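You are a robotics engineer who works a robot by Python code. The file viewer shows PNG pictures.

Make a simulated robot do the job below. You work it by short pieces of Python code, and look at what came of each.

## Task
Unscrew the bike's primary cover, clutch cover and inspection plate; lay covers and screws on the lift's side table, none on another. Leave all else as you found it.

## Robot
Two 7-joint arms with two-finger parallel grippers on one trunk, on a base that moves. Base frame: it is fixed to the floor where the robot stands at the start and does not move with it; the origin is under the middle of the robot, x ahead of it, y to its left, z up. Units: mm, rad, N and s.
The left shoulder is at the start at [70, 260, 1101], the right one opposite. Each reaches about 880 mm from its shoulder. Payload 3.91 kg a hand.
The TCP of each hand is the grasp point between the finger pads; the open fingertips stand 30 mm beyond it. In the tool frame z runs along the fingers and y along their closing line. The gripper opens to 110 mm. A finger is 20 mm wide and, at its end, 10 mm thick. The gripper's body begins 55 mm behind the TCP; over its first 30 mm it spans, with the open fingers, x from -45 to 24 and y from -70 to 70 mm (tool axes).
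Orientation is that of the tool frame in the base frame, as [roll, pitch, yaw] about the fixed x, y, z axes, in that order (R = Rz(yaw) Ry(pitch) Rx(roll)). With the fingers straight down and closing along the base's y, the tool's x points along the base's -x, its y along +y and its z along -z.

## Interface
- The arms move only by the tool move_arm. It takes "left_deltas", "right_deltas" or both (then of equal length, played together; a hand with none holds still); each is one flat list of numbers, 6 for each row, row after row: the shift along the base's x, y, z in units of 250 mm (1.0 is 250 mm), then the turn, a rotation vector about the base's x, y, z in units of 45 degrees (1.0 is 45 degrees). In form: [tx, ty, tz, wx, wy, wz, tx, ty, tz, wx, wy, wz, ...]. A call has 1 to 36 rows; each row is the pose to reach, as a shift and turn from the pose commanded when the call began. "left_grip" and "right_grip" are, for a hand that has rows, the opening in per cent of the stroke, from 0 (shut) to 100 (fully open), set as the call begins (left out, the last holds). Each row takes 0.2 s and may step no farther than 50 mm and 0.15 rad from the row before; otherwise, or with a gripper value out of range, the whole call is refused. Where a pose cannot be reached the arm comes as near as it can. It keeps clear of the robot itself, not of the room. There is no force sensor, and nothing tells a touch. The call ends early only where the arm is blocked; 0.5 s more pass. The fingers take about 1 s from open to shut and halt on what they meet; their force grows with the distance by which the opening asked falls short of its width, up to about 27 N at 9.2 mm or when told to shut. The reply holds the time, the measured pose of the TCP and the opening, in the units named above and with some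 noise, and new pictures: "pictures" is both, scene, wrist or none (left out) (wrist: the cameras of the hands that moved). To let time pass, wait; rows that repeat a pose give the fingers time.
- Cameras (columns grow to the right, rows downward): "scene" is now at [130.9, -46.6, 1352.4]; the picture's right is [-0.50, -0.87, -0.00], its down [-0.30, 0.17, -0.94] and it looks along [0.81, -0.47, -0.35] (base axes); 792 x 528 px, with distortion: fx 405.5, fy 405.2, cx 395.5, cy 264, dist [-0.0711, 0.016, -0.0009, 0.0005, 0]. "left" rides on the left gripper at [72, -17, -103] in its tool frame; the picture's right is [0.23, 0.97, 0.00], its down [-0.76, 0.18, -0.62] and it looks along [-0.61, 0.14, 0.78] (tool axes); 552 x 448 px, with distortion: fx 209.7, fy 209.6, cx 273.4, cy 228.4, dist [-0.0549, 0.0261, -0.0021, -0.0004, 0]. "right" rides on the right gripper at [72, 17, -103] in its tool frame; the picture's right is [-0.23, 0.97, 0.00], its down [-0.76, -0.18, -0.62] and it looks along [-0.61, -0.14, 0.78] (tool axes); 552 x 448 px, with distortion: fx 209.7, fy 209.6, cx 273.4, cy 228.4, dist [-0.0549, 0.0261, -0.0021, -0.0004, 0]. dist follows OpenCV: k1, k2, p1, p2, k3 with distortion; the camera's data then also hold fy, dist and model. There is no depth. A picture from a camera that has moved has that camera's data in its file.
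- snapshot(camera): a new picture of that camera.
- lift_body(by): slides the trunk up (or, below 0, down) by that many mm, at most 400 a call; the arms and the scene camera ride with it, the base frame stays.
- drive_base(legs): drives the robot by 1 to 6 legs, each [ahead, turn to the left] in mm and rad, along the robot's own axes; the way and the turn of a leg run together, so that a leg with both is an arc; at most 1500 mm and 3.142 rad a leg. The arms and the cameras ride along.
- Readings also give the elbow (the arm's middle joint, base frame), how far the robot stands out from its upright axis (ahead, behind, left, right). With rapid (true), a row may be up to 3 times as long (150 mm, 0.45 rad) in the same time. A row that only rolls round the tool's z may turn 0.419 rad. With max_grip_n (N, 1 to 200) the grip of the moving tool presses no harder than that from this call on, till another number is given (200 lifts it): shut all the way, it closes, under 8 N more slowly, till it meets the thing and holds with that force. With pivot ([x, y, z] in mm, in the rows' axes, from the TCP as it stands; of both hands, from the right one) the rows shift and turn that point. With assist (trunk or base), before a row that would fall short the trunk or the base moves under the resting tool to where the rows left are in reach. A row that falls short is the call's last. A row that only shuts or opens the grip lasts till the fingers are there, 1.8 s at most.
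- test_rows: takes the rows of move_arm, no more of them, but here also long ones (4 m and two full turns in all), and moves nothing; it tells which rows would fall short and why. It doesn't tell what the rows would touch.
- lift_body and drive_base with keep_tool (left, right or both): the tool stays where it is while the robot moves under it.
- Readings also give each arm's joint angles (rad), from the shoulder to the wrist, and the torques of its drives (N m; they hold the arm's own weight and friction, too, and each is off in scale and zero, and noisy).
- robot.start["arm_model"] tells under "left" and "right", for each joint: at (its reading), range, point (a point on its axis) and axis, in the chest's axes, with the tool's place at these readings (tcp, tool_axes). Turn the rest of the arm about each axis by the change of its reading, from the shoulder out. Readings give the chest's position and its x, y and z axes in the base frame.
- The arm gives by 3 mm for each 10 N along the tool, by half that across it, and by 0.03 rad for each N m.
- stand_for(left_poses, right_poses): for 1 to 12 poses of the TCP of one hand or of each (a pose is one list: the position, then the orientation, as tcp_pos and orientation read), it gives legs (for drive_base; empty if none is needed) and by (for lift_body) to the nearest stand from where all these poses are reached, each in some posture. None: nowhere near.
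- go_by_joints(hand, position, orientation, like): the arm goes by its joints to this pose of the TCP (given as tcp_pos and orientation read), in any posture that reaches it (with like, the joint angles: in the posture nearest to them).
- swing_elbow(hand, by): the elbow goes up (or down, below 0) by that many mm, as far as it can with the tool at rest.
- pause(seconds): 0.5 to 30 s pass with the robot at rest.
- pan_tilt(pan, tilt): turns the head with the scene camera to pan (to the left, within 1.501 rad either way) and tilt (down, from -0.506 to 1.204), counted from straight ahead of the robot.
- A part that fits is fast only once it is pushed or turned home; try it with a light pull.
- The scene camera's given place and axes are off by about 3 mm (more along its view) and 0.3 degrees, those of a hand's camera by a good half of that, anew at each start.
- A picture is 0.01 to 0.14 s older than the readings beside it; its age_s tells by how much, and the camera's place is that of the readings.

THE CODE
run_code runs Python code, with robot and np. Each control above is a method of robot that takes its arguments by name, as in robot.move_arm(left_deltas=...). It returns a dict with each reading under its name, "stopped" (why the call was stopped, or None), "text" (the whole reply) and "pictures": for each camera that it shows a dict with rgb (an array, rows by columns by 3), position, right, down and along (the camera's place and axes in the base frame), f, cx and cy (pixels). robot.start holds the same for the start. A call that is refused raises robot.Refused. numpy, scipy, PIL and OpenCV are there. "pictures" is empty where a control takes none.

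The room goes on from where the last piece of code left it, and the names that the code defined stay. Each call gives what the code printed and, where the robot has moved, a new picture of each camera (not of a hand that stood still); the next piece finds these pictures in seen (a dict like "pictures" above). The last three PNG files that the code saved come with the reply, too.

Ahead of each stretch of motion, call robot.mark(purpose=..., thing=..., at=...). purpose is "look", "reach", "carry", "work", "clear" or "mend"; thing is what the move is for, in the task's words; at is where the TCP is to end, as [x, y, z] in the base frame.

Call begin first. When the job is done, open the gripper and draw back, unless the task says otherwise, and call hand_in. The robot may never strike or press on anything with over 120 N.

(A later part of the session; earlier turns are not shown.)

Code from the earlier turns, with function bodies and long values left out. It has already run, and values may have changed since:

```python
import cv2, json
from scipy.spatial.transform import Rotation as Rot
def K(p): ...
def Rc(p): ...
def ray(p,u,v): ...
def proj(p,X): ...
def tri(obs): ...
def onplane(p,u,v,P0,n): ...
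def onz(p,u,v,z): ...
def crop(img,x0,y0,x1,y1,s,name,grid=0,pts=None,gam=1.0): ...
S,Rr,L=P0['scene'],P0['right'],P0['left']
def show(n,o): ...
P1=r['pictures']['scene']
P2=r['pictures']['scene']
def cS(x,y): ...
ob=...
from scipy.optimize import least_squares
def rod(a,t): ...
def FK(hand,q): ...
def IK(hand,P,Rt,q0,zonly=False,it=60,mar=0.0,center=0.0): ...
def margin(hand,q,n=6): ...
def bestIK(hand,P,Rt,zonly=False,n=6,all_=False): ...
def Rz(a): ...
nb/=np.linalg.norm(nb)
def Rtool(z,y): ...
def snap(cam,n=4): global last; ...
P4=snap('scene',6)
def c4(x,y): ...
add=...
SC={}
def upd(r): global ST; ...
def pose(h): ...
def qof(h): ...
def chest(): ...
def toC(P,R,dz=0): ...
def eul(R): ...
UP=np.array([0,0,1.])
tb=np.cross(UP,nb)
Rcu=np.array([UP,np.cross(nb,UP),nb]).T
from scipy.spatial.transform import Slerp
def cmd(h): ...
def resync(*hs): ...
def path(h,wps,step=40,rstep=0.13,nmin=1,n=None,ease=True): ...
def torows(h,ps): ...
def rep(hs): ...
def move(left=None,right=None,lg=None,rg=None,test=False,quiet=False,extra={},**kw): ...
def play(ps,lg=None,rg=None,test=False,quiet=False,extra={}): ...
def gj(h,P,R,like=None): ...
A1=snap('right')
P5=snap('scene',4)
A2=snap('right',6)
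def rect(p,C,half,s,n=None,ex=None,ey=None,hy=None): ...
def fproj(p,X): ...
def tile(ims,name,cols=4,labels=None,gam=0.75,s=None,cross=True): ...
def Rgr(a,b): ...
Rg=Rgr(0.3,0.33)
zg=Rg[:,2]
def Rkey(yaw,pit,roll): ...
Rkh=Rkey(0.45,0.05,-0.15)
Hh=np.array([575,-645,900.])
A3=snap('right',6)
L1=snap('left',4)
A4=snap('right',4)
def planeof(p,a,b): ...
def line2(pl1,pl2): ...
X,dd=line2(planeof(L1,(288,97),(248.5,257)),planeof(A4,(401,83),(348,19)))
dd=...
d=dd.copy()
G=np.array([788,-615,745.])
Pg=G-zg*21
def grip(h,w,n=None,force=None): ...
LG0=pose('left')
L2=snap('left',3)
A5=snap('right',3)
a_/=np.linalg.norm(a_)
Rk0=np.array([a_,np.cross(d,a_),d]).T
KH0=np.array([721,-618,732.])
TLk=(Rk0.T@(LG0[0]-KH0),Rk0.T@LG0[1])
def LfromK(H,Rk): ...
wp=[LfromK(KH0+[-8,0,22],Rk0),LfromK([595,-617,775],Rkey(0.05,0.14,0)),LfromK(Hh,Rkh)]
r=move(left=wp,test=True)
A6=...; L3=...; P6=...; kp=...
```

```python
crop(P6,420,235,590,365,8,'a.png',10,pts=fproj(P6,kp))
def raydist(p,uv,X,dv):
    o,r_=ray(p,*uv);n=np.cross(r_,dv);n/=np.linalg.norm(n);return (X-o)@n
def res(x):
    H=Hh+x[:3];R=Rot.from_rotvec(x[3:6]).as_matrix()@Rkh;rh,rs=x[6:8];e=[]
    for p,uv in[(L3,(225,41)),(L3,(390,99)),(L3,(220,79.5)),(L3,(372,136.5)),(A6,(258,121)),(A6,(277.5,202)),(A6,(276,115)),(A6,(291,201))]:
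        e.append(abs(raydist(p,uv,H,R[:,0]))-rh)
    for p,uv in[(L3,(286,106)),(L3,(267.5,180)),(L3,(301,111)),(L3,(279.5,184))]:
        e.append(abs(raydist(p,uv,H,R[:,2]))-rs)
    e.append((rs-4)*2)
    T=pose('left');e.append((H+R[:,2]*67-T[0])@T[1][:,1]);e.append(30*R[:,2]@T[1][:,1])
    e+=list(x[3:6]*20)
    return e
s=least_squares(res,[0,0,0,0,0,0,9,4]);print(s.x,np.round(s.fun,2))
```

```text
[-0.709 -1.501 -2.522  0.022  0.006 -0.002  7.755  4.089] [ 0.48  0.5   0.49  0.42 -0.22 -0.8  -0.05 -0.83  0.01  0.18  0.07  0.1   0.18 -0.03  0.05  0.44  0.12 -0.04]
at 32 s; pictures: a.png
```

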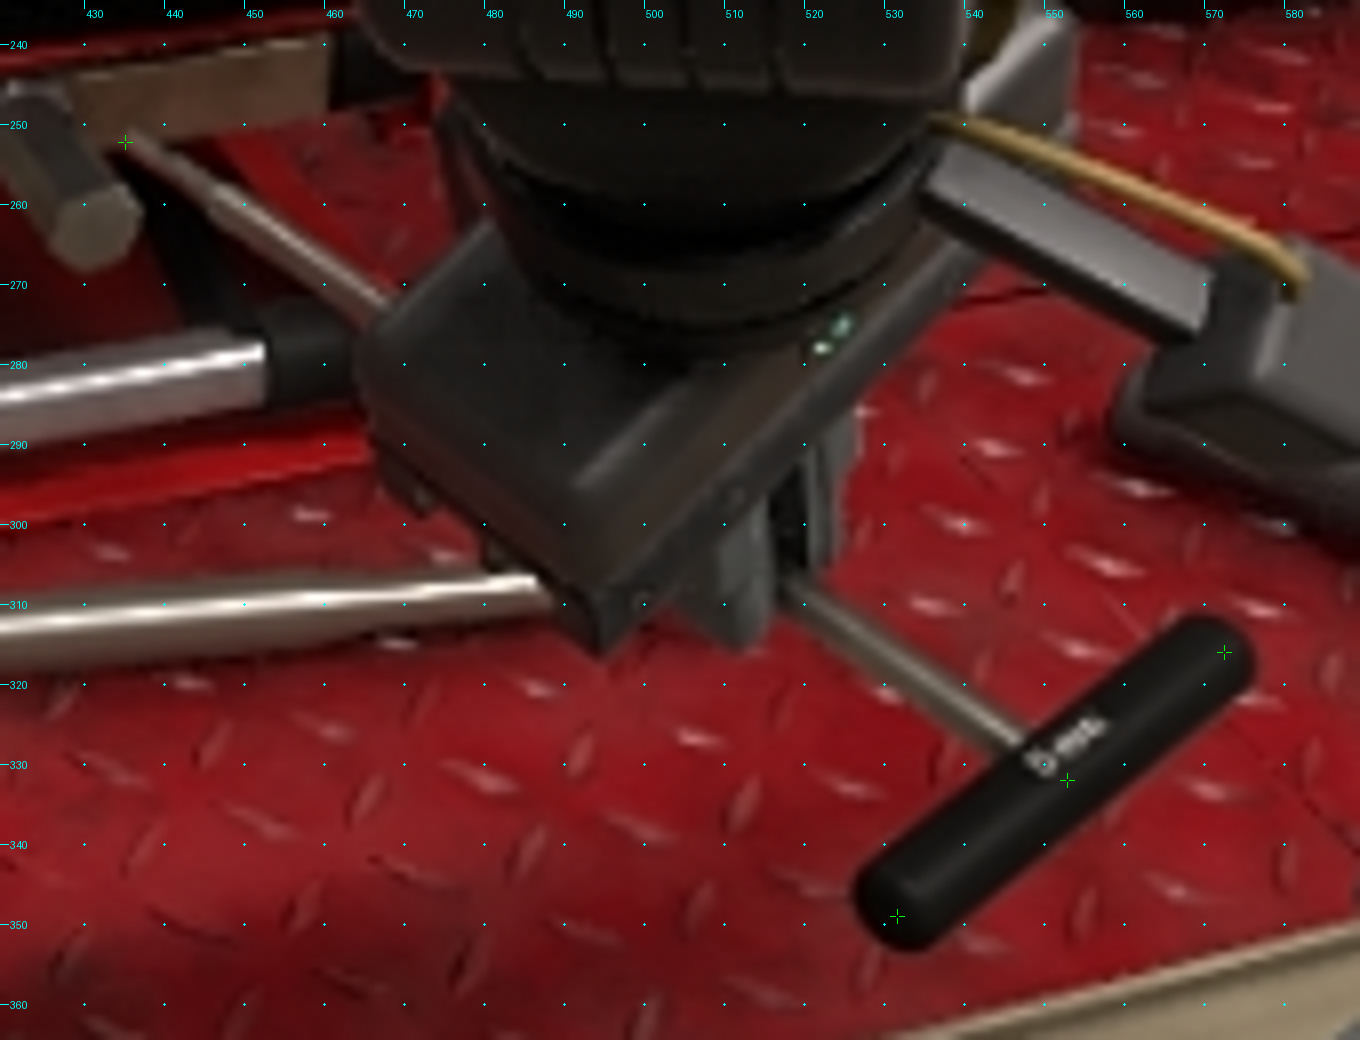

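```python
H1=Hh+s.x[:3]*[1,1,0.7];Rk1=Rot.from_rotvec(s.x[3:6]).as_matrix()@Rkh
Rr1=Rk1@Rz(np.pi);Pr1=H1+Rk1[:,2]*10
robot.mark(purpose="reach",thing="handle of the 5 mm key",at=Pr1.tolist())
move(right=[(H1-Rk1[:,2]*45,Rr1),(Pr1,Rr1)],rg=32,step=25)
L4=snap('left',3);A7=snap('right',4);P7=snap('scene',3)
Pr,Rr_=pose('right')
kp=[Pr+Rr_@np.array(v) for v in([0,0,-10],[43,0,-10],[-43,0,-10],[0,0,227],[0,0,202],[0,0,57])]
crop(L4,180,0,420,220,5,'a.png',10,pts=fproj(L4,kp))
crop(A7,180,80,360,260,6,'b.png',10,pts=fproj(A7,kp),gam=0.7)
crop(P7,420,235,600,375,7,'c.png',10,pts=fproj(P7,kp))
```

```text
right t 33.5 pos [ 584.  -642.8  898.4] err [ 0.7 -0.6 -0.4] rot err [-0.003  0.003  0.004] w 32.4 q [ 1.17  0.83 -1.55  2.07  0.31 -0.34 -0.54]
at 33 s; pictures: scene, right, a.png, b.png, c.png
```

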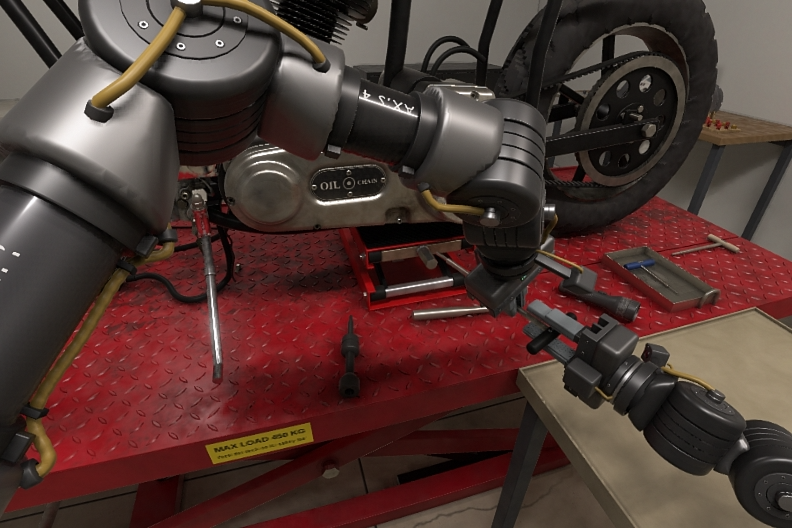

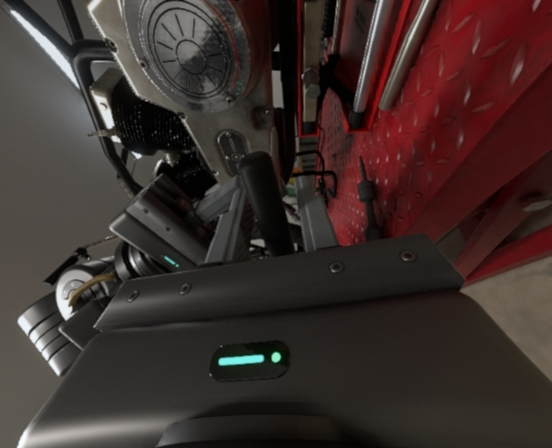

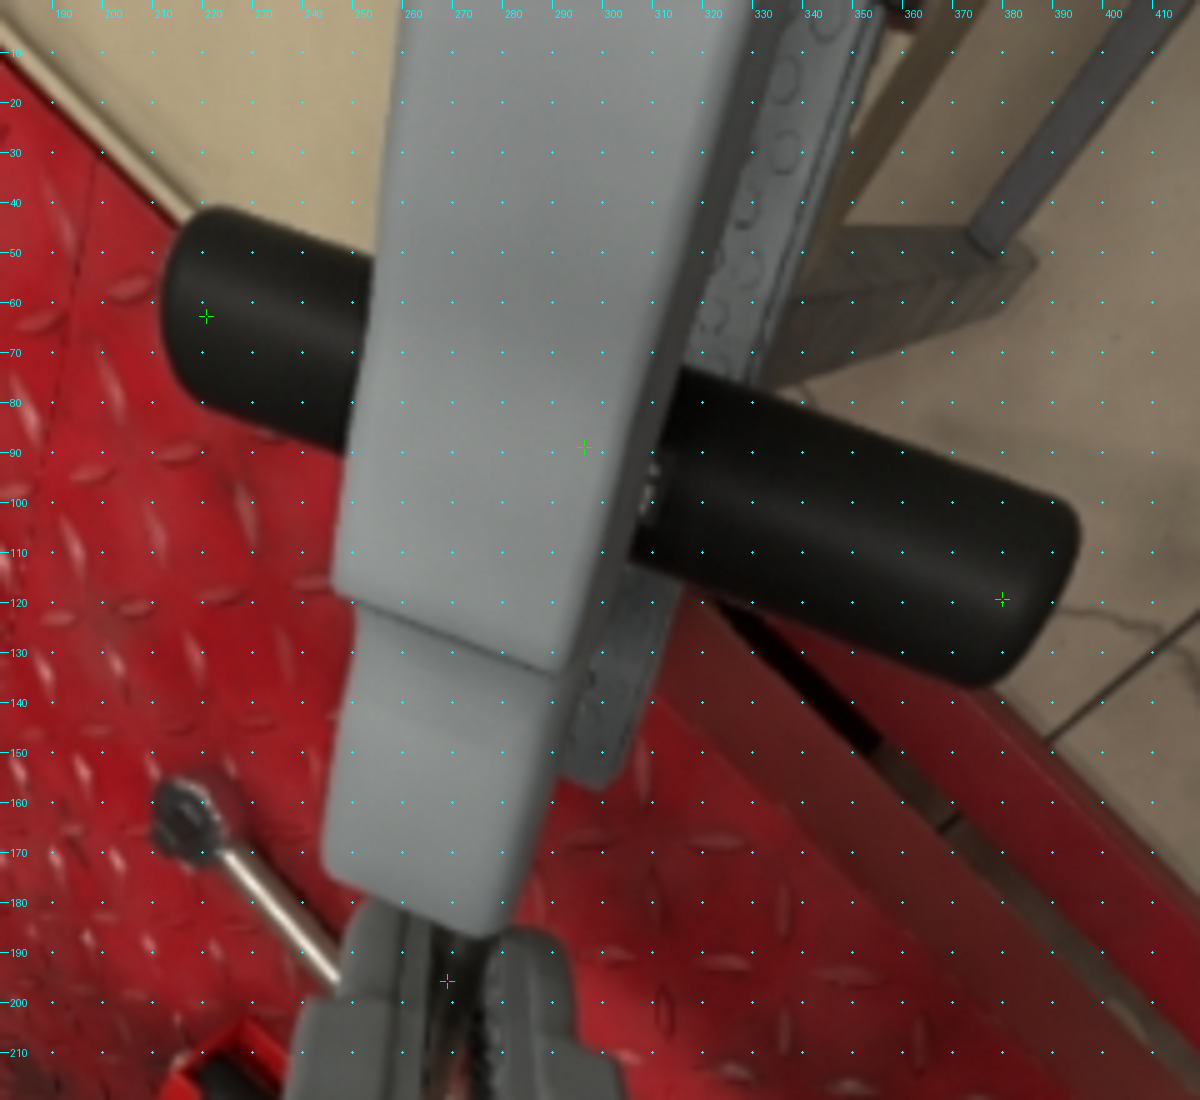

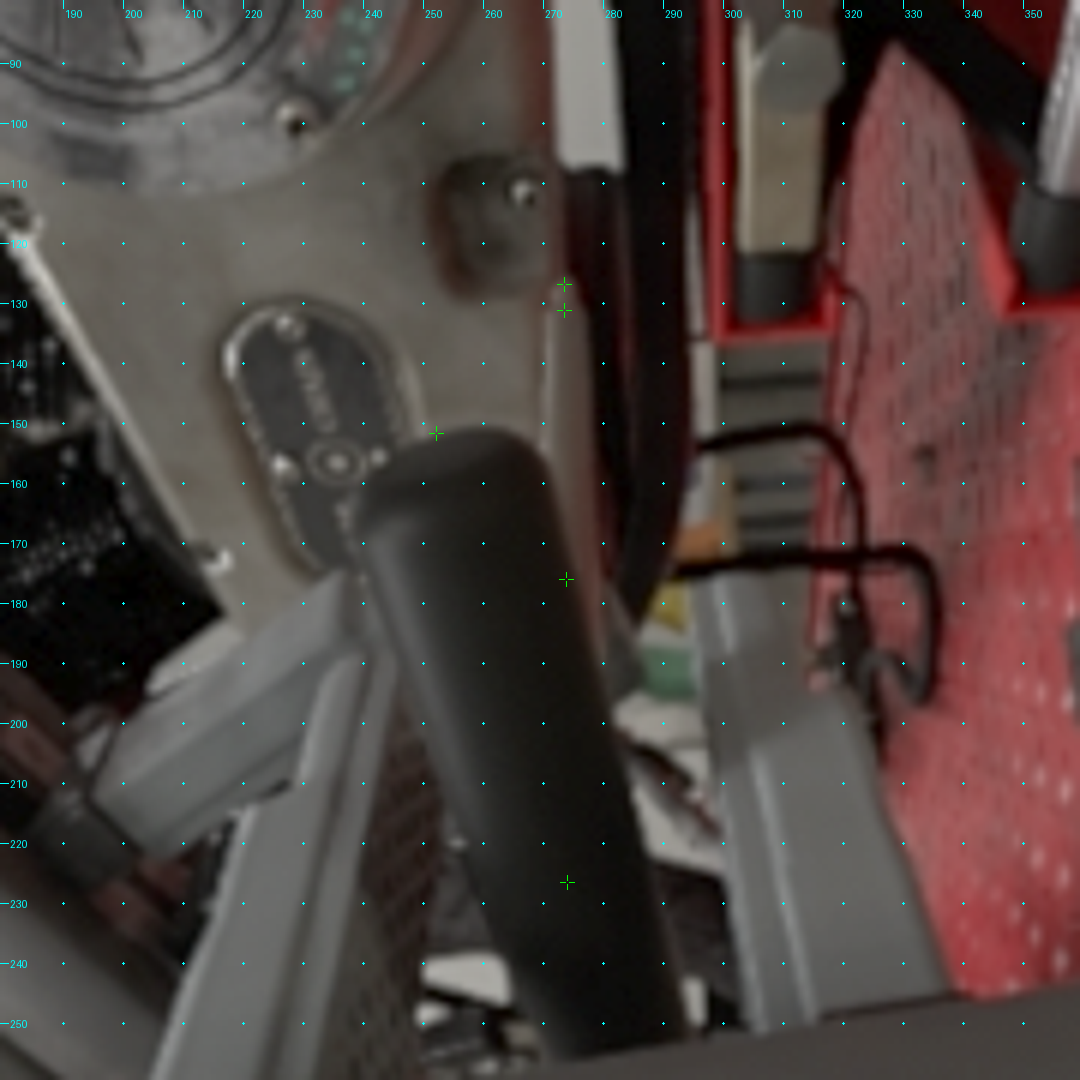

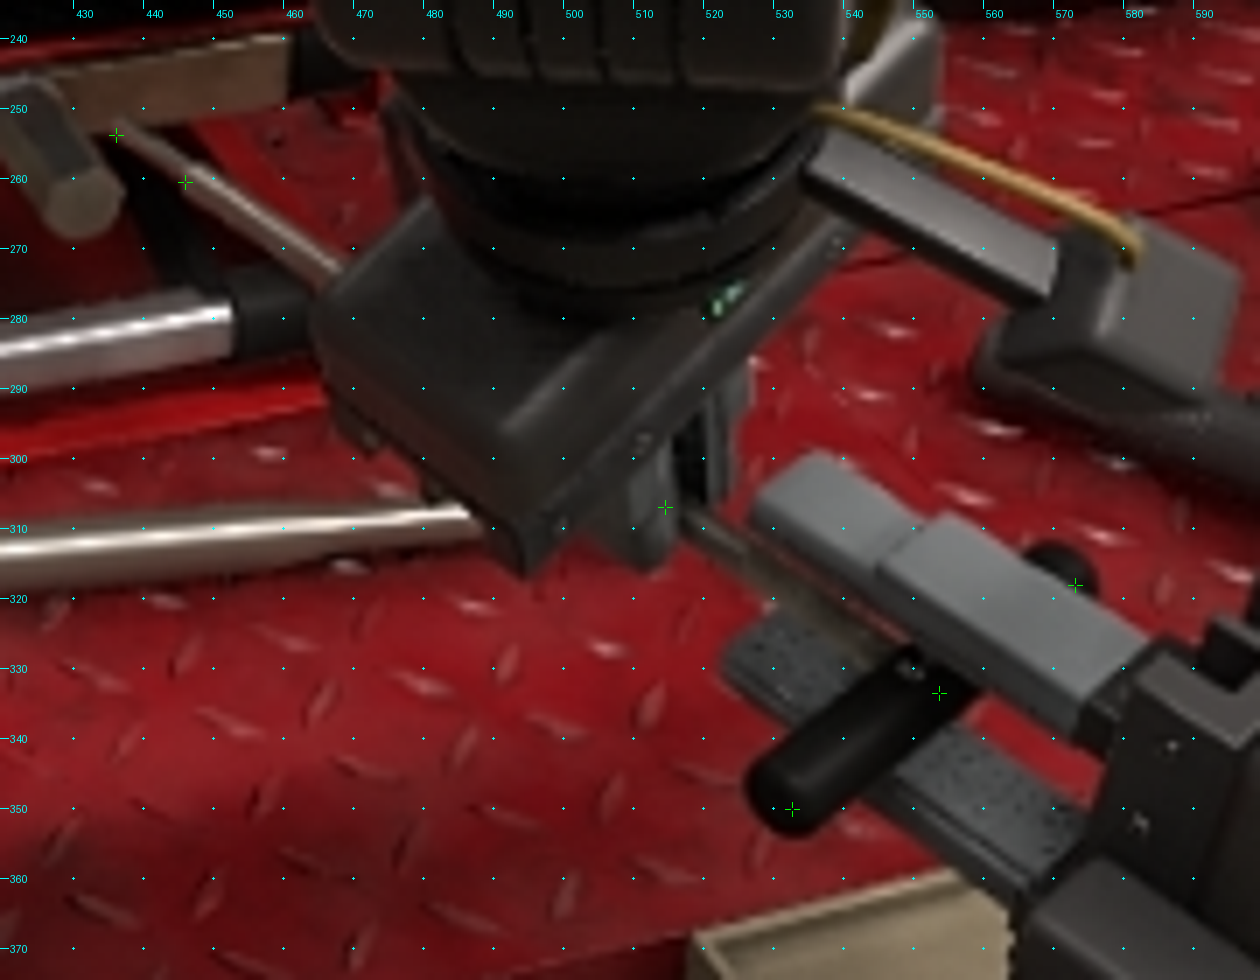

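```python
robot.mark(purpose="reach",thing="handle of the 5 mm key",at=Pr1.tolist())
grip('right',0)
HO={'left':cmd('left'),'right':cmd('right'),'ql':qof('left'),'qr':qof('right'),'chest':chest(),'LG0':LG0,'Pg':Pg,'Rg':Rg}
A8=snap('right',4)
Pl,Rl=cmd('left')
robot.mark(purpose="clear",thing="left hand off the key",at=(Pl-Rl[:,2]*60).tolist())
grip('left',30)
A9=snap('right',4)
tile([cv2.resize(a['rgb'][110:200,235:315],None,fx=6,fy=6,interpolation=cv2.INTER_CUBIC) for a in (A7,A8,A9)],'a.png',cross=False,gam=0.6)
# screws from hand cameras only
crop(A7,130,0,290,190,7,'b.png',10,gam=0.8)
```

```text
right t 34.2 pos [ 583.5 -641.2  896.3] err [ 0.2  1.  -2.5] rot err [0.005 0.003 0.002] w 15.9 q [ 1.16  0.83 -1.55  2.07  0.32 -0.33 -0.54]
left t 35.0 pos [ 625.6 -607.3  922.3] err [-0.9 -0.1 -0.5] rot err [-0.002  0.002 -0.006] w 30.4 q [ 2.21 -0.09 -2.14  1.52 -0.8   0.18 -2.16]
at 35 s; pictures: scene, right, left, a.png, b.png
```

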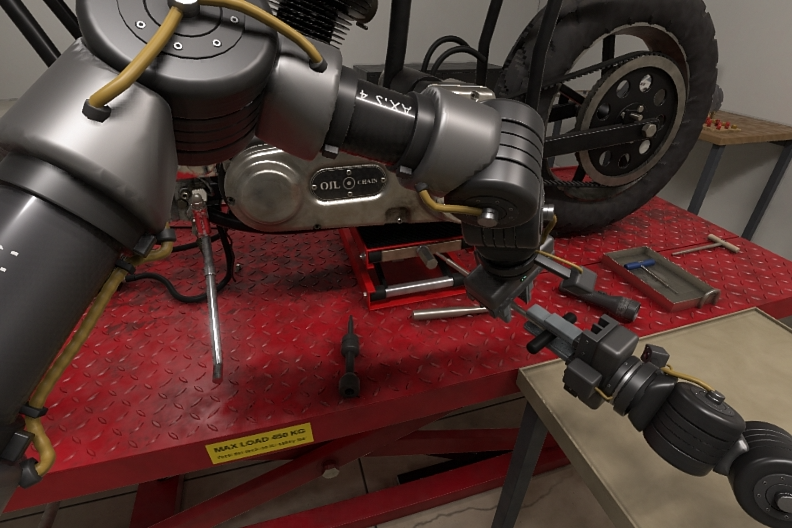

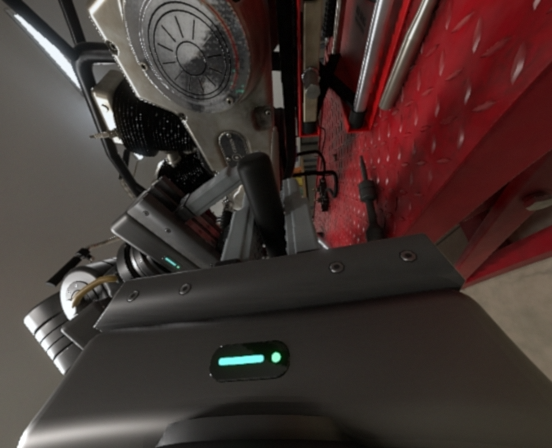

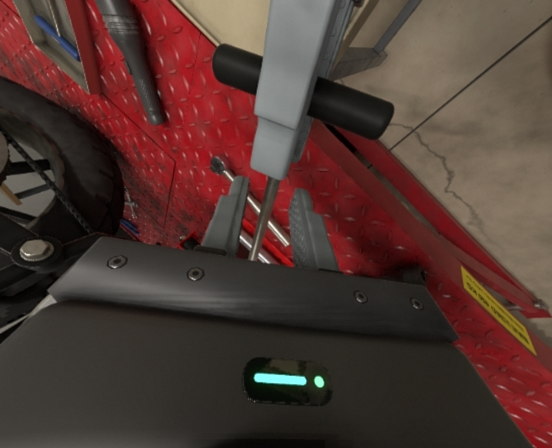

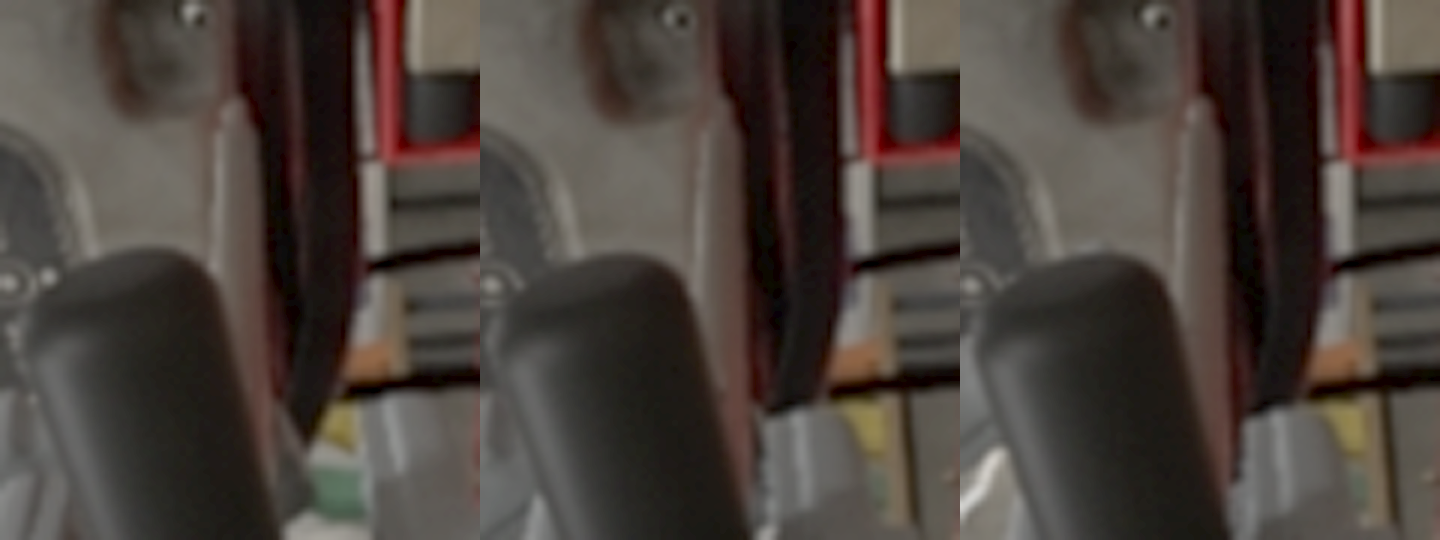

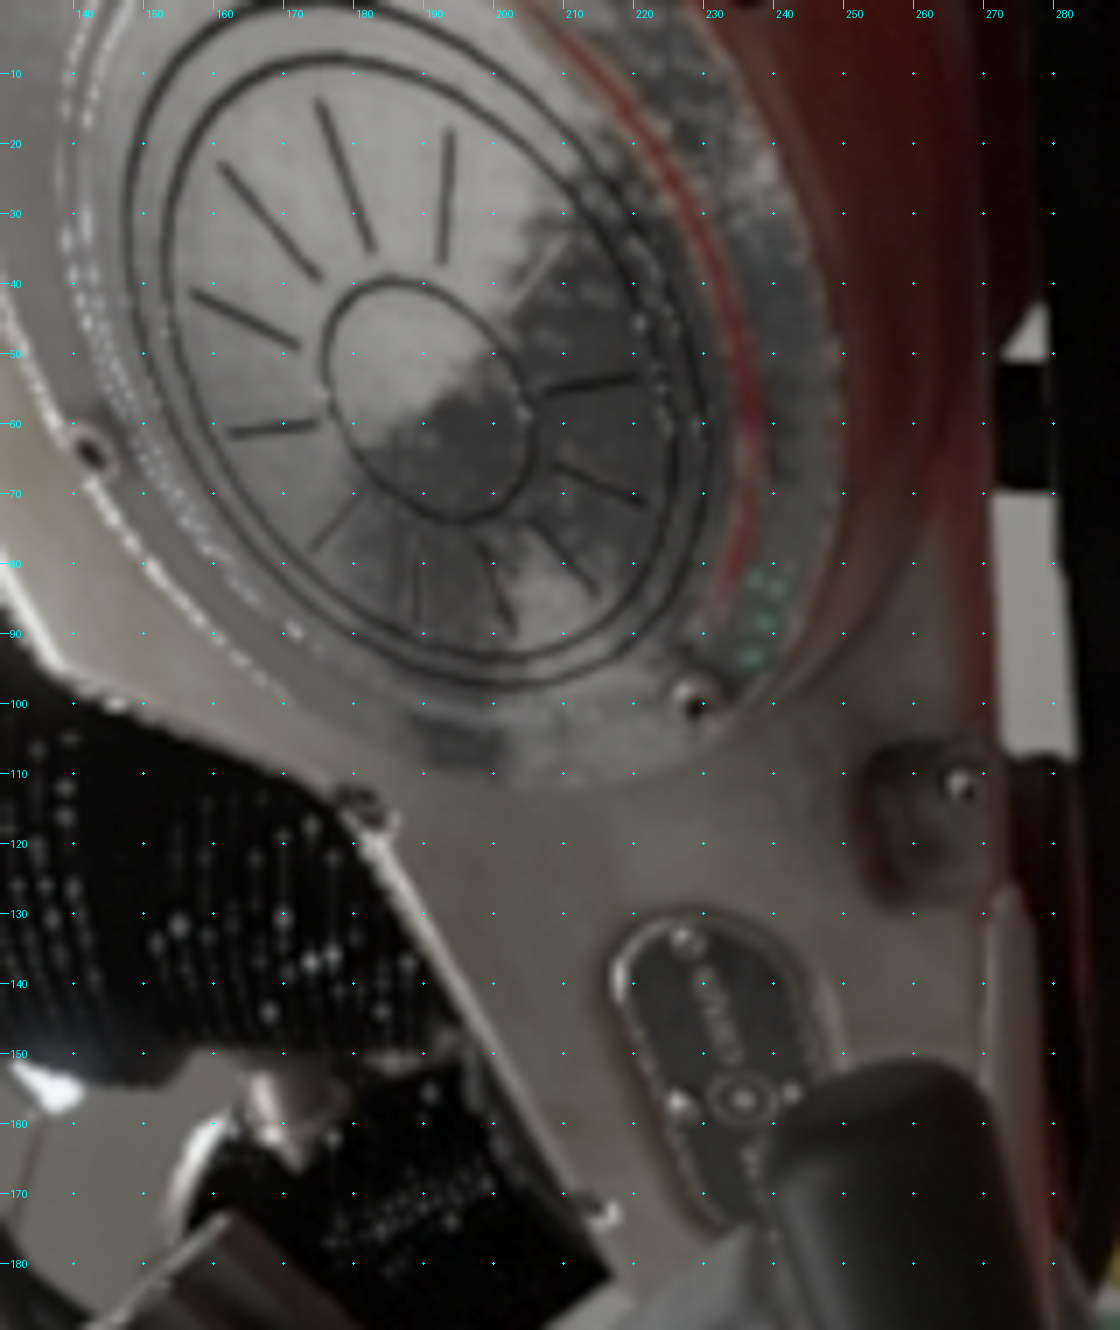

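```python
V={'S':('scene',S),'P1':('scene',P1),'P2':('scene',P2),'P4':('scene',P4),'P5':('scene',P5),'A1':('right',A1),'A2':('right',A2),'A7':('right',A7),'A3':('right',A3),'L':('left',L)}
OB={k:{} for k in list(add)+['rear','botrear']}
nm={id(v[1]):k for k,v in V.items()}
for k in add:
    for p,u,v in ob[k]: OB[k][nm[id(p)]]=(u,v)
    OB[k]['P4']=c4(*add[k])
OB['dT'].update(A1=(211.5,93.5),A2=(148.8,72.5),A7=(142.3,64),P5=(481.7,143.5),A3=(173,60.3))
OB['dL'].update(A1=(201,188.3),A2=(155.5,206.5),A7=(228.7,100),P5=(444.6,205.5),A3=(239.8,92.2))
OB['dR'].update(A1=(284.5,170.5),A2=(265.5,183.3),P5=(505,198.5))
OB['plR'].update(A2=(91.7,171.3),A7=(227.3,134),P5=(382.6,179.6))
OB['plT'].update(A2=(36.3,166.3),A7=(227,157.6),P5=(348.3,172))
OB['plB'].update(A2=(64.3,194),A7=(242.3,156),P5=(349.5,193.7))
OB['plL'].update(A2=(11.3,190.3),P5=(313.6,186.8))
OB['botmid'].update(A2=(157,218.3),A7=(267,112),P5=(398.8,220.3))
OB['topmid']={'P5':(321.8,145.3),'P4':(325.7,191),'P2':(737,132.5),'P1':(23.3,164)}
OB['topcorner']={'P5':(409,131),'P4':(408.7,176),'A2':(77.8,84),'P1':(99,125.7)}
OB['toprear']={'P5':(472.8,95),'P4':(468.7,142.5),'A1':(208,15.8)}
OB['botfront'].update(P5=(316.5,226))
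OB['rear'].update(A1=(283.2,90.7),A2=(264,74))
def corr(p,x):
    q=dict(p);R=Rc(p);R2=R@Rot.from_rotvec(x[3:6]).as_matrix()
    q['position']=np.array(p['position'])+R@x[:3];q['right'],q['down'],q['along']=R2.T;return q
CAL={c:np.zeros(6) for c in('scene','left','right')}
def BA(verbose=True):
    global CAL,SC
    ks=[k for k in OB if len(OB[k])>=2];vs=sorted({v for k in ks for v in OB[k]})
    X0=np.array([tri([(V[v][1],*uv) for v,uv in OB[k].items()])[0] for k in ks])
    cams=['scene','left','right'];sig={'scene':[3,3,5,.0052,.0052,.0052],'left':[1.7,1.7,2.5,.003,.003,.003],'right':[1.7,1.7,2.5,.003,.003,.003]}
    def f(x):
        c={n:x[6*i:6*i+6] for i,n in enumerate(cams)};pv=x[18:18+6*len(vs)].reshape(-1,6);X=x[18+6*len(vs):].reshape(-1,3)
        e=[c[n]/np.array(sig[n]) for n in cams]+[(pv/np.array([.5,.5,.5,.002,.002,.002])).ravel()]
        for i,v in enumerate(vs):
            p=corr(V[v][1],c[V[v][0]]+pv[i]);idx=[j for j,k in enumerate(ks) if v in OB[k]]
            e.append(((fproj(p,X[idx])-np.array([OB[ks[j]][v] for j in idx]))/0.4).ravel())
        return np.concatenate(e)
    s=least_squares(f,np.r_[np.zeros(18+6*len(vs)),X0.ravel()],x_scale='jac',loss='soft_l1',f_scale=2)
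    CAL={n:s.x[6*i:6*i+6] for i,n in enumerate(cams)};X=s.x[18+6*len(vs):].reshape(-1,3)
    for k,x in zip(ks,X): SC[k]=x
    if verbose:
        print(CAL,'rms',np.sqrt(np.mean(s.fun**2)))
        for k in ks: print(k,SC[k].round(1),'n',round(SC[k]@nb,1),'t',round(SC[k]@tb,1))
        print({v:s.x[18+6*i:24+6*i].round(3).tolist() for i,v in enumerate(vs)})
BA()
```

```text
{'scene': array([-0.149,  1.127,  3.747, -0.006,  0.003,  0.002]), 'left': array([ 0.677, -1.201,  2.001,  0.002,  0.003,  0.002]), 'right': array([ 0.162,  0.791, -3.543, -0.003,  0.002, -0.001])} rms 0.6684527998717905
topmid [ 870.8 -372.  1075.8] n 830.6 t -454.8
plL [ 861.5 -352.7 1010.9] n 823.2 t -434.6
plR [ 872.9 -469.6 1010.8] n 823.2 t -552.1
plT [ 867.1 -411.3 1029.9] n 823.1 t -493.4
plB [ 867.  -411.4  992.2] n 823.0 t -493.6
botmid [ 884.6 -500.3  925.8] n 831.9 t -583.8
botfront [ 868.  -350.8  936. ] n 829.8 t -433.4
front [ 856.  -218.7 1000.2] n 830.7 t -300.8
topcorner [ 884.3 -517.5 1087.3] n 829.9 t -600.9
toprear [ 895.1 -626.7 1139.9] n 830.1 t -710.6
dT [ 832.6 -624.3 1074.8] n 768.1 t -702.1
dL [ 827.2 -566.6  974.6] n 768.3 t -644.2
dR [ 839.3 -682.3  973.5] n 769.1 t -760.5
rear [ 908.  -692.5 1054. ] n 836.6 t -777.3
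{'A1': [-0.061, 0.038, -0.207, 0.0, -0.0, -0.0], 'A2': [0.118, -0.214, 0.236, 0.001, 0.001, 0.0], 'A3': [-0.092, 0.204, 0.164, -0.002, 0.0, -0.001], 'A7': [0.049, 0.038, -0.321, -0.0, 0.0, 0.001], 'L': [0.057, -0.098, 0.075, 0.001, 0.001, 0.001], 'P1': [-0.047, 0.057, -0.147, -0.0, -0.001, -0.0], 'P2': [0.066, -0.057, -0.154, 0.0, 0.002, -0.0], 'P4': [-0.023, 0.052, 0.189, -0.001, -0.001, -0.001], 'P5': [-0.042, -0.073, 0.124, 0.001, -0.0, 0.0], 'S': [0.042, 0.051, 0.025, -0.001, 0.0, 0.001]}
at 35 s; pictures: none, as the robot has not moved
```

```python
def cs(cam,n=4): return corr(snap(cam,n),CAL[cam])
TIP=np.array([0,0,227.])
def Rphi(phi): return Rcu@Rz(phi)
def keypose(X,gap,phi):
    R=Rphi(phi);return (np.array(X)-nb*gap-R@TIP,R)
def watch(X,ang=0.9,dist=75,el=0.1):
    z=(nb*np.cos(ang)-tb*np.sin(ang))*np.cos(el)-UP*np.sin(el)
    R=Rtool(z,UP)
    if R[:,0]@nb>0: R=R@np.diag([-1,-1,1])
    return (np.array(X)-z*dist,R)
Pl,Rl=cmd('left')
W=watch(SC['dL'])
w1=[(Pl-Rl[:,2]*60,Rl),(W[0]+[-90,50,40],Slerp([0,1],Rot.from_matrix([Rl,W[1]]))(0.6).as_matrix()),(W[0]-W[1][:,2]*20+[-10,0,0],W[1])]
move(left=w1,test=True)
Pk,Rk_=keypose(SC['dL'],25,4.4)
q=IK('right',*toC(Pk,Rk_),[1.4,.6,-1.6,2.1,0,-.8,2.7],center=0.0);print(q)
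print(IK('left',*toC(*W),qof('left'),center=0.3))
def rollpath(h,P1,R1,dphi):
    # straight move to (P1,R1) where the roll about tool z is unwrapped as dphi
    P,R=cmd(h);Rb=R1@Rz(-dphi);n=max(2,int(np.ceil(abs(dphi)/1.0)))
    sl=Slerp([0,1],Rot.from_matrix([R,Rb]))
    return [(P+(P1-P)*u,sl(u).as_matrix()@Rz(dphi*u)) for u in np.arange(1,n+1)/n]
print(Rot.from_matrix(Rcu.T@cmd('right')[1]).as_rotvec())
```

```text
every row is in reach
[ 1.137  0.549 -1.374  2.304  0.522 -1.149  2.038]
[ 1.802  0.557 -1.957  1.811  0.025 -0.789 -2.854]
[ 0.325 -0.208  1.437]
at 35 s; pictures: scene
```

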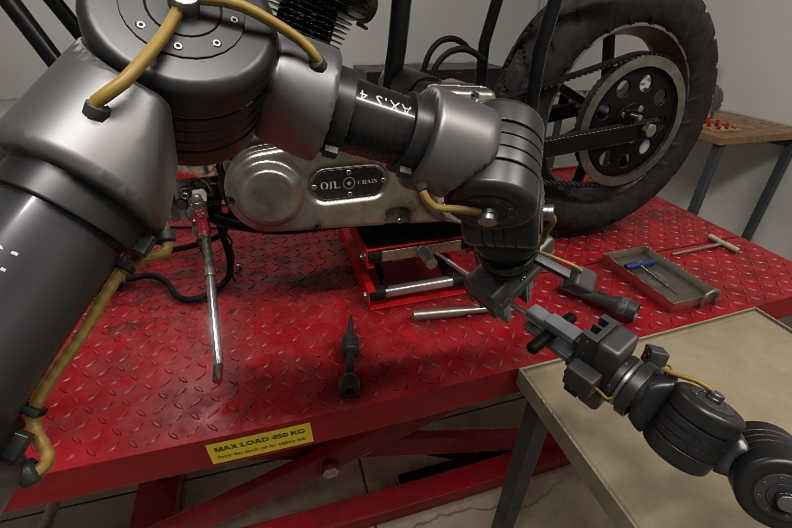

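```python
robot.mark(purpose="clear",thing="left hand off the key, to beside the clutch cover screw",at=w1[-1][0].tolist())
move(left=w1)
Pk,Rk_=keypose(SC['dL'],20,4.7)
robot.mark(purpose="reach",thing="clutch cover screw, with the key",at=Pk.tolist())
wp=rollpath('right',Pk,Rk_,4.7-1.44)
r=move(right=wp,test=True)
if 'every row' in r['text']:
    move(right=wp)
    B1=cs('right');B1l=cs('left');B1s=cs('scene')
    Pr,Rr_=pose('right');kp=[SC['dL'],Pr+Rr_@TIP]
    def around(p,X,h,s,name,pts,grid=5,gam=0.75):
        u,v=fproj(p,X)[0];crop(p,u-h,v-h,u+h,v+h,s,name,grid,fproj(p,np.array(pts)),gam)
    around(B1,SC['dL'],25,16,'a.png',kp);around(B1l,SC['dL']-nb*12,45,12,'b.png',kp,10);around(B1s,SC['dL']-nb*10,25,16,'c.png',kp)
```

```text
left t 37.7 pos [ 751.1 -499.7  984.8] err [-0.4 -1.1  0.7] rot err [ 0.003  0.002 -0.   ] w 30.4 q [ 1.95  0.54 -2.17  1.92  0.1  -0.86 -2.74]
right hand would fall short: row 28, 29 (row 28: joint 7 at its end (1 is at the shoulder); short by 0.0 mm and 0.436 rad; another posture of the arm reaches the last pose; with assist the robot looks for a place from which the rows are in reach)
at 38 s; pictures: scene, left
```

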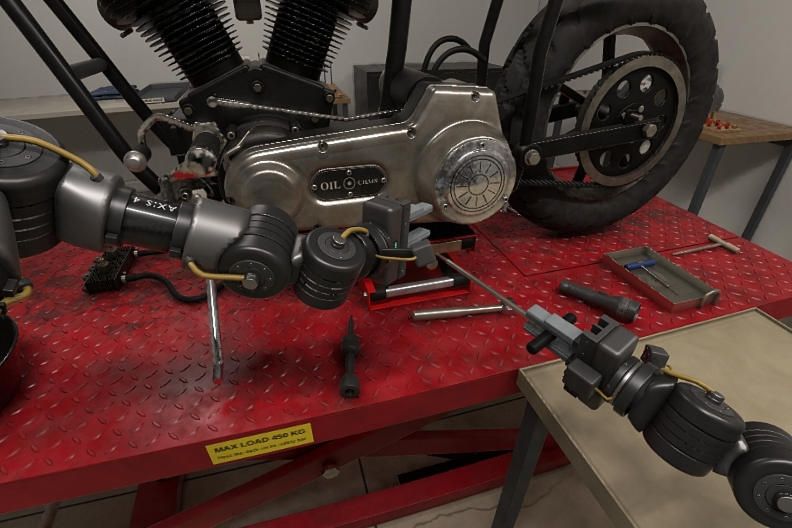

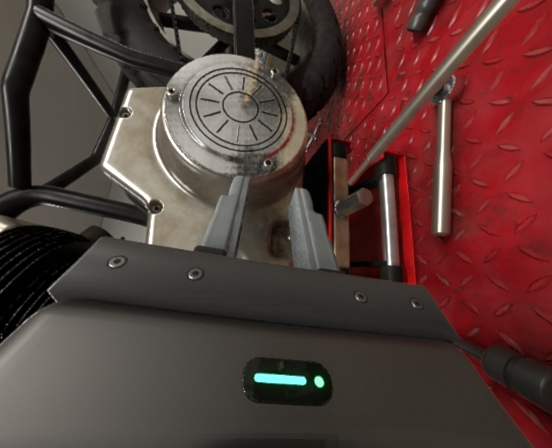

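```python
def around(p,X,h,s,name,pts,grid=5,gam=0.75):
    u,v=fproj(p,X)[0];crop(p,u-h,v-h,u+h,v+h,s,name,grid,fproj(p,np.array(pts)) if pts is not None else None,gam)
Pk,Rk_=keypose(SC['dL'],20,4.1)
wp=rollpath('right',Pk,Rk_,4.1-1.44)
move(right=wp,extra={'rapid':True},rstep=0.3)
B1=cs('right');B1l=cs('left');B1s=cs('scene')
Pr,Rr_=pose('right');kp=[SC['dL'],Pr+Rr_@TIP]
around(B1,SC['dL'],25,16,'a.png',kp);around(B1l,SC['dL']-nb*12,45,12,'b.png',kp,10);around(B1s,SC['dL']-nb*10,25,16,'c.png',kp)
```

```text
right t 40.2 pos [ 581.5 -589.2  974.5] err [ 0.1  1.4 -0.1] rot err [ 0.001  0.    -0.   ] w 15.9 q [ 1.08  0.53 -1.29  2.28  0.44 -1.14  1.74]
at 40 s; pictures: scene, right, a.png, b.png, c.png
```

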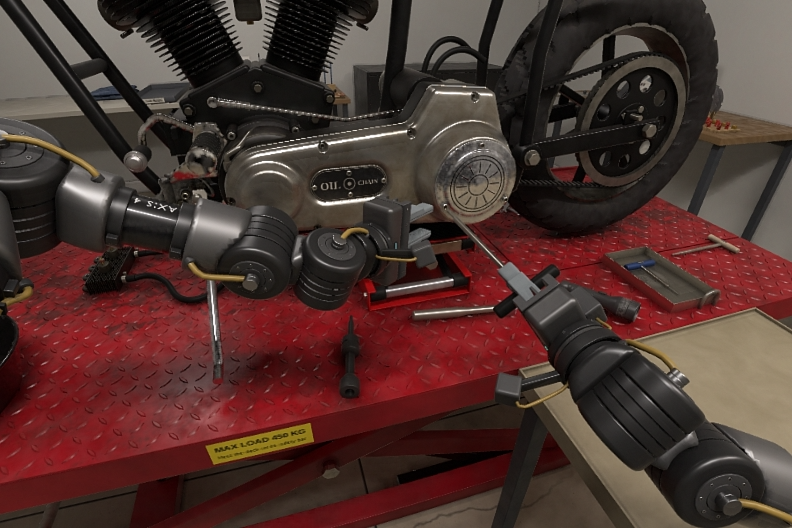

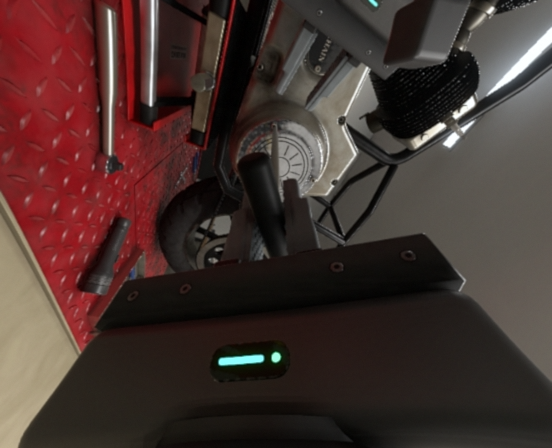

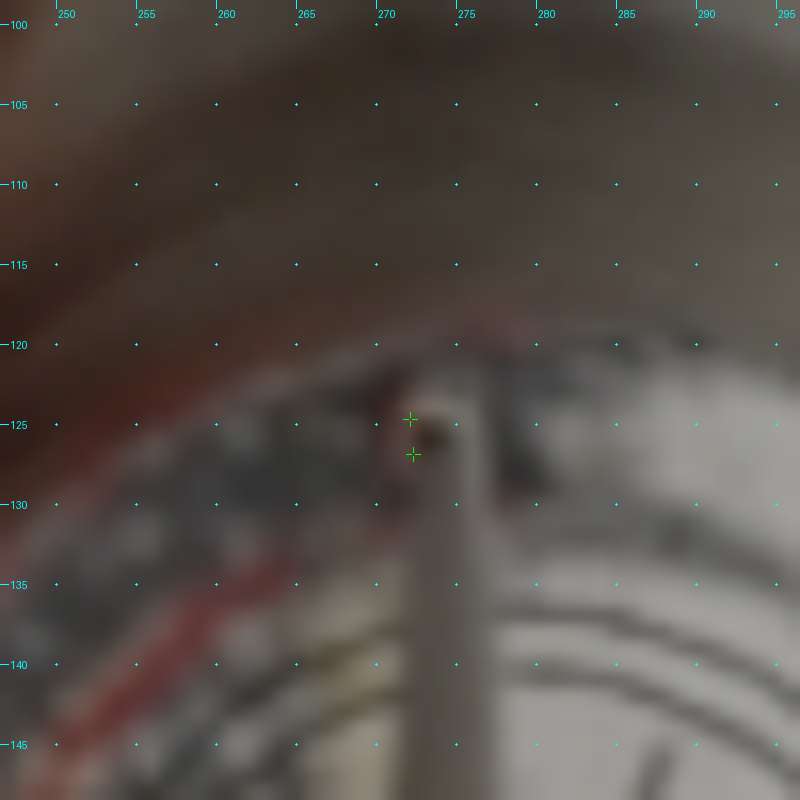

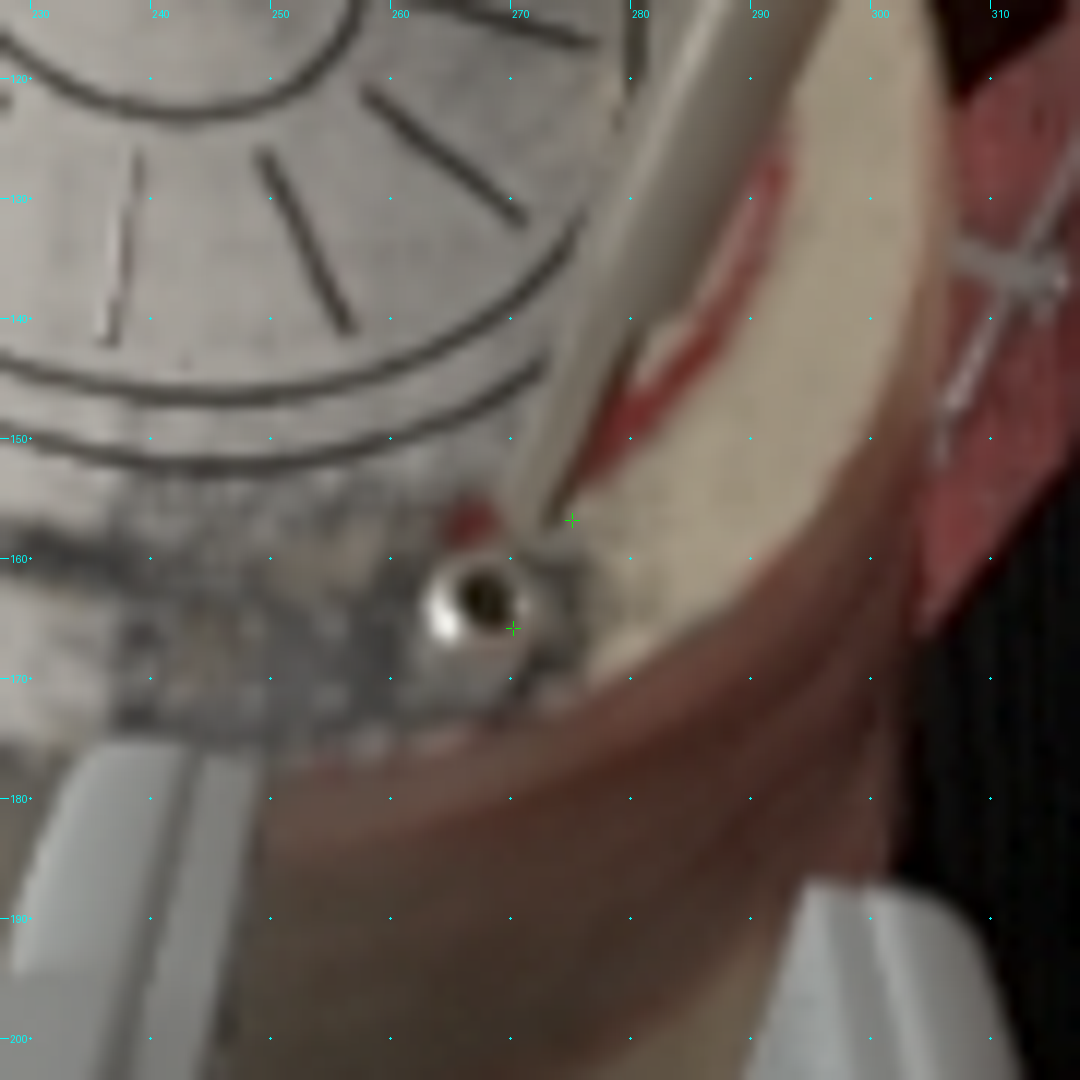

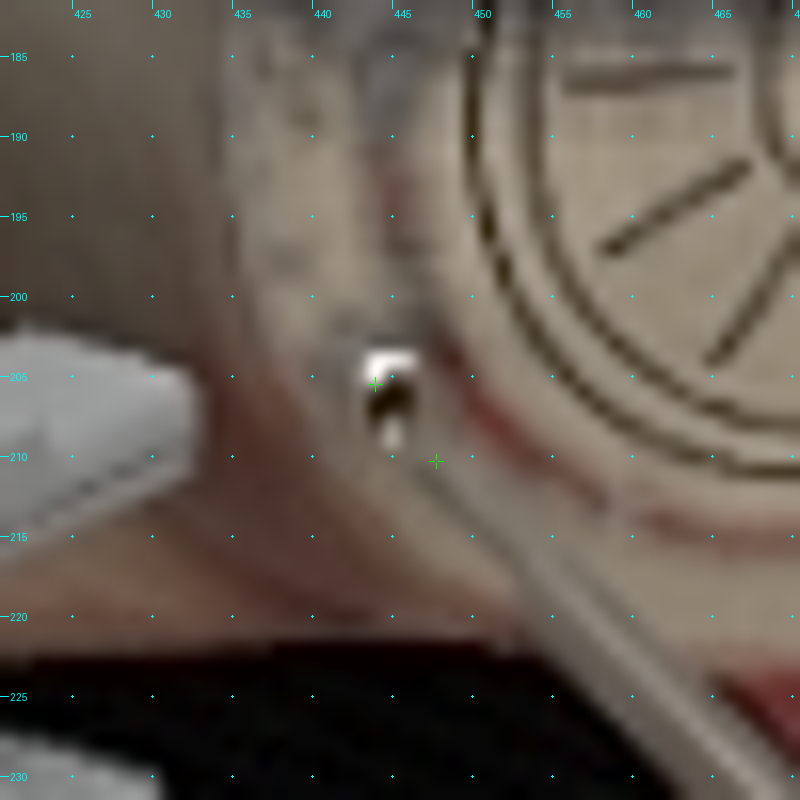

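```python
def patch(p,X,h=8,s=20):
    u,v=fproj(p,X)[0]
    g=(np.arange(-h*s,h*s+1)/s).astype(np.float32)
    return cv2.remap(p['rgb'],np.tile(g+np.float32(u),(len(g),1)),np.tile((g+np.float32(v))[:,None],(1,len(g))),cv2.INTER_CUBIC)
def patches(items,name,h=8,s=18,cols=5):
    tile([patch(p,X,h,s) for _,p,X in items],name,cols,[f"{l} {fproj(p,X)[0].round(1)}" for l,p,X in items],s=s)
patches([(k,B1l,SC[k]) for k in('dT','dL','dR','topcorner','toprear')]+[(k,B1,SC[k]) for k in('dT','dL','plR','topcorner','toprear')]+[(k,B1s,SC[k]) for k in('dT','dL','dR','topcorner','toprear')],'a.png')
def strip(p,X0,X1,s=10,hw=10):
    # view along an axis: columns = mm along the axis from X0 to X1, rows = mm across
    dv=(X1-X0);Ln=np.linalg.norm(dv);dv=dv/Ln
    e=np.cross(dv,X1-p['position']);e/=np.linalg.norm(e)
    g=np.arange(0,int(Ln*s)+1)/s;g2=np.arange(-hw*s,hw*s+1)/s
    X=X0[None,None]+g[None,:,None]*dv+g2[:,None,None]*e
    uv=fproj(p,X.reshape(-1,3)).reshape(len(g2),len(g),2).astype(np.float32)
    return cv2.remap(p['rgb'],uv[...,0],uv[...,1],cv2.INTER_CUBIC),e
ims=[strip(p,SC['dL']-nb*120,SC['dL']+nb*30) for p in(B1l,B1,B1s)]
tile([i[0] for i in ims],'b.png',1,[f"down=t{e@tb:.2f} z{e[2]:.2f}" for _,e in ims],s=10)
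```

```text
at 40 s; pictures: a.png, b.png
```

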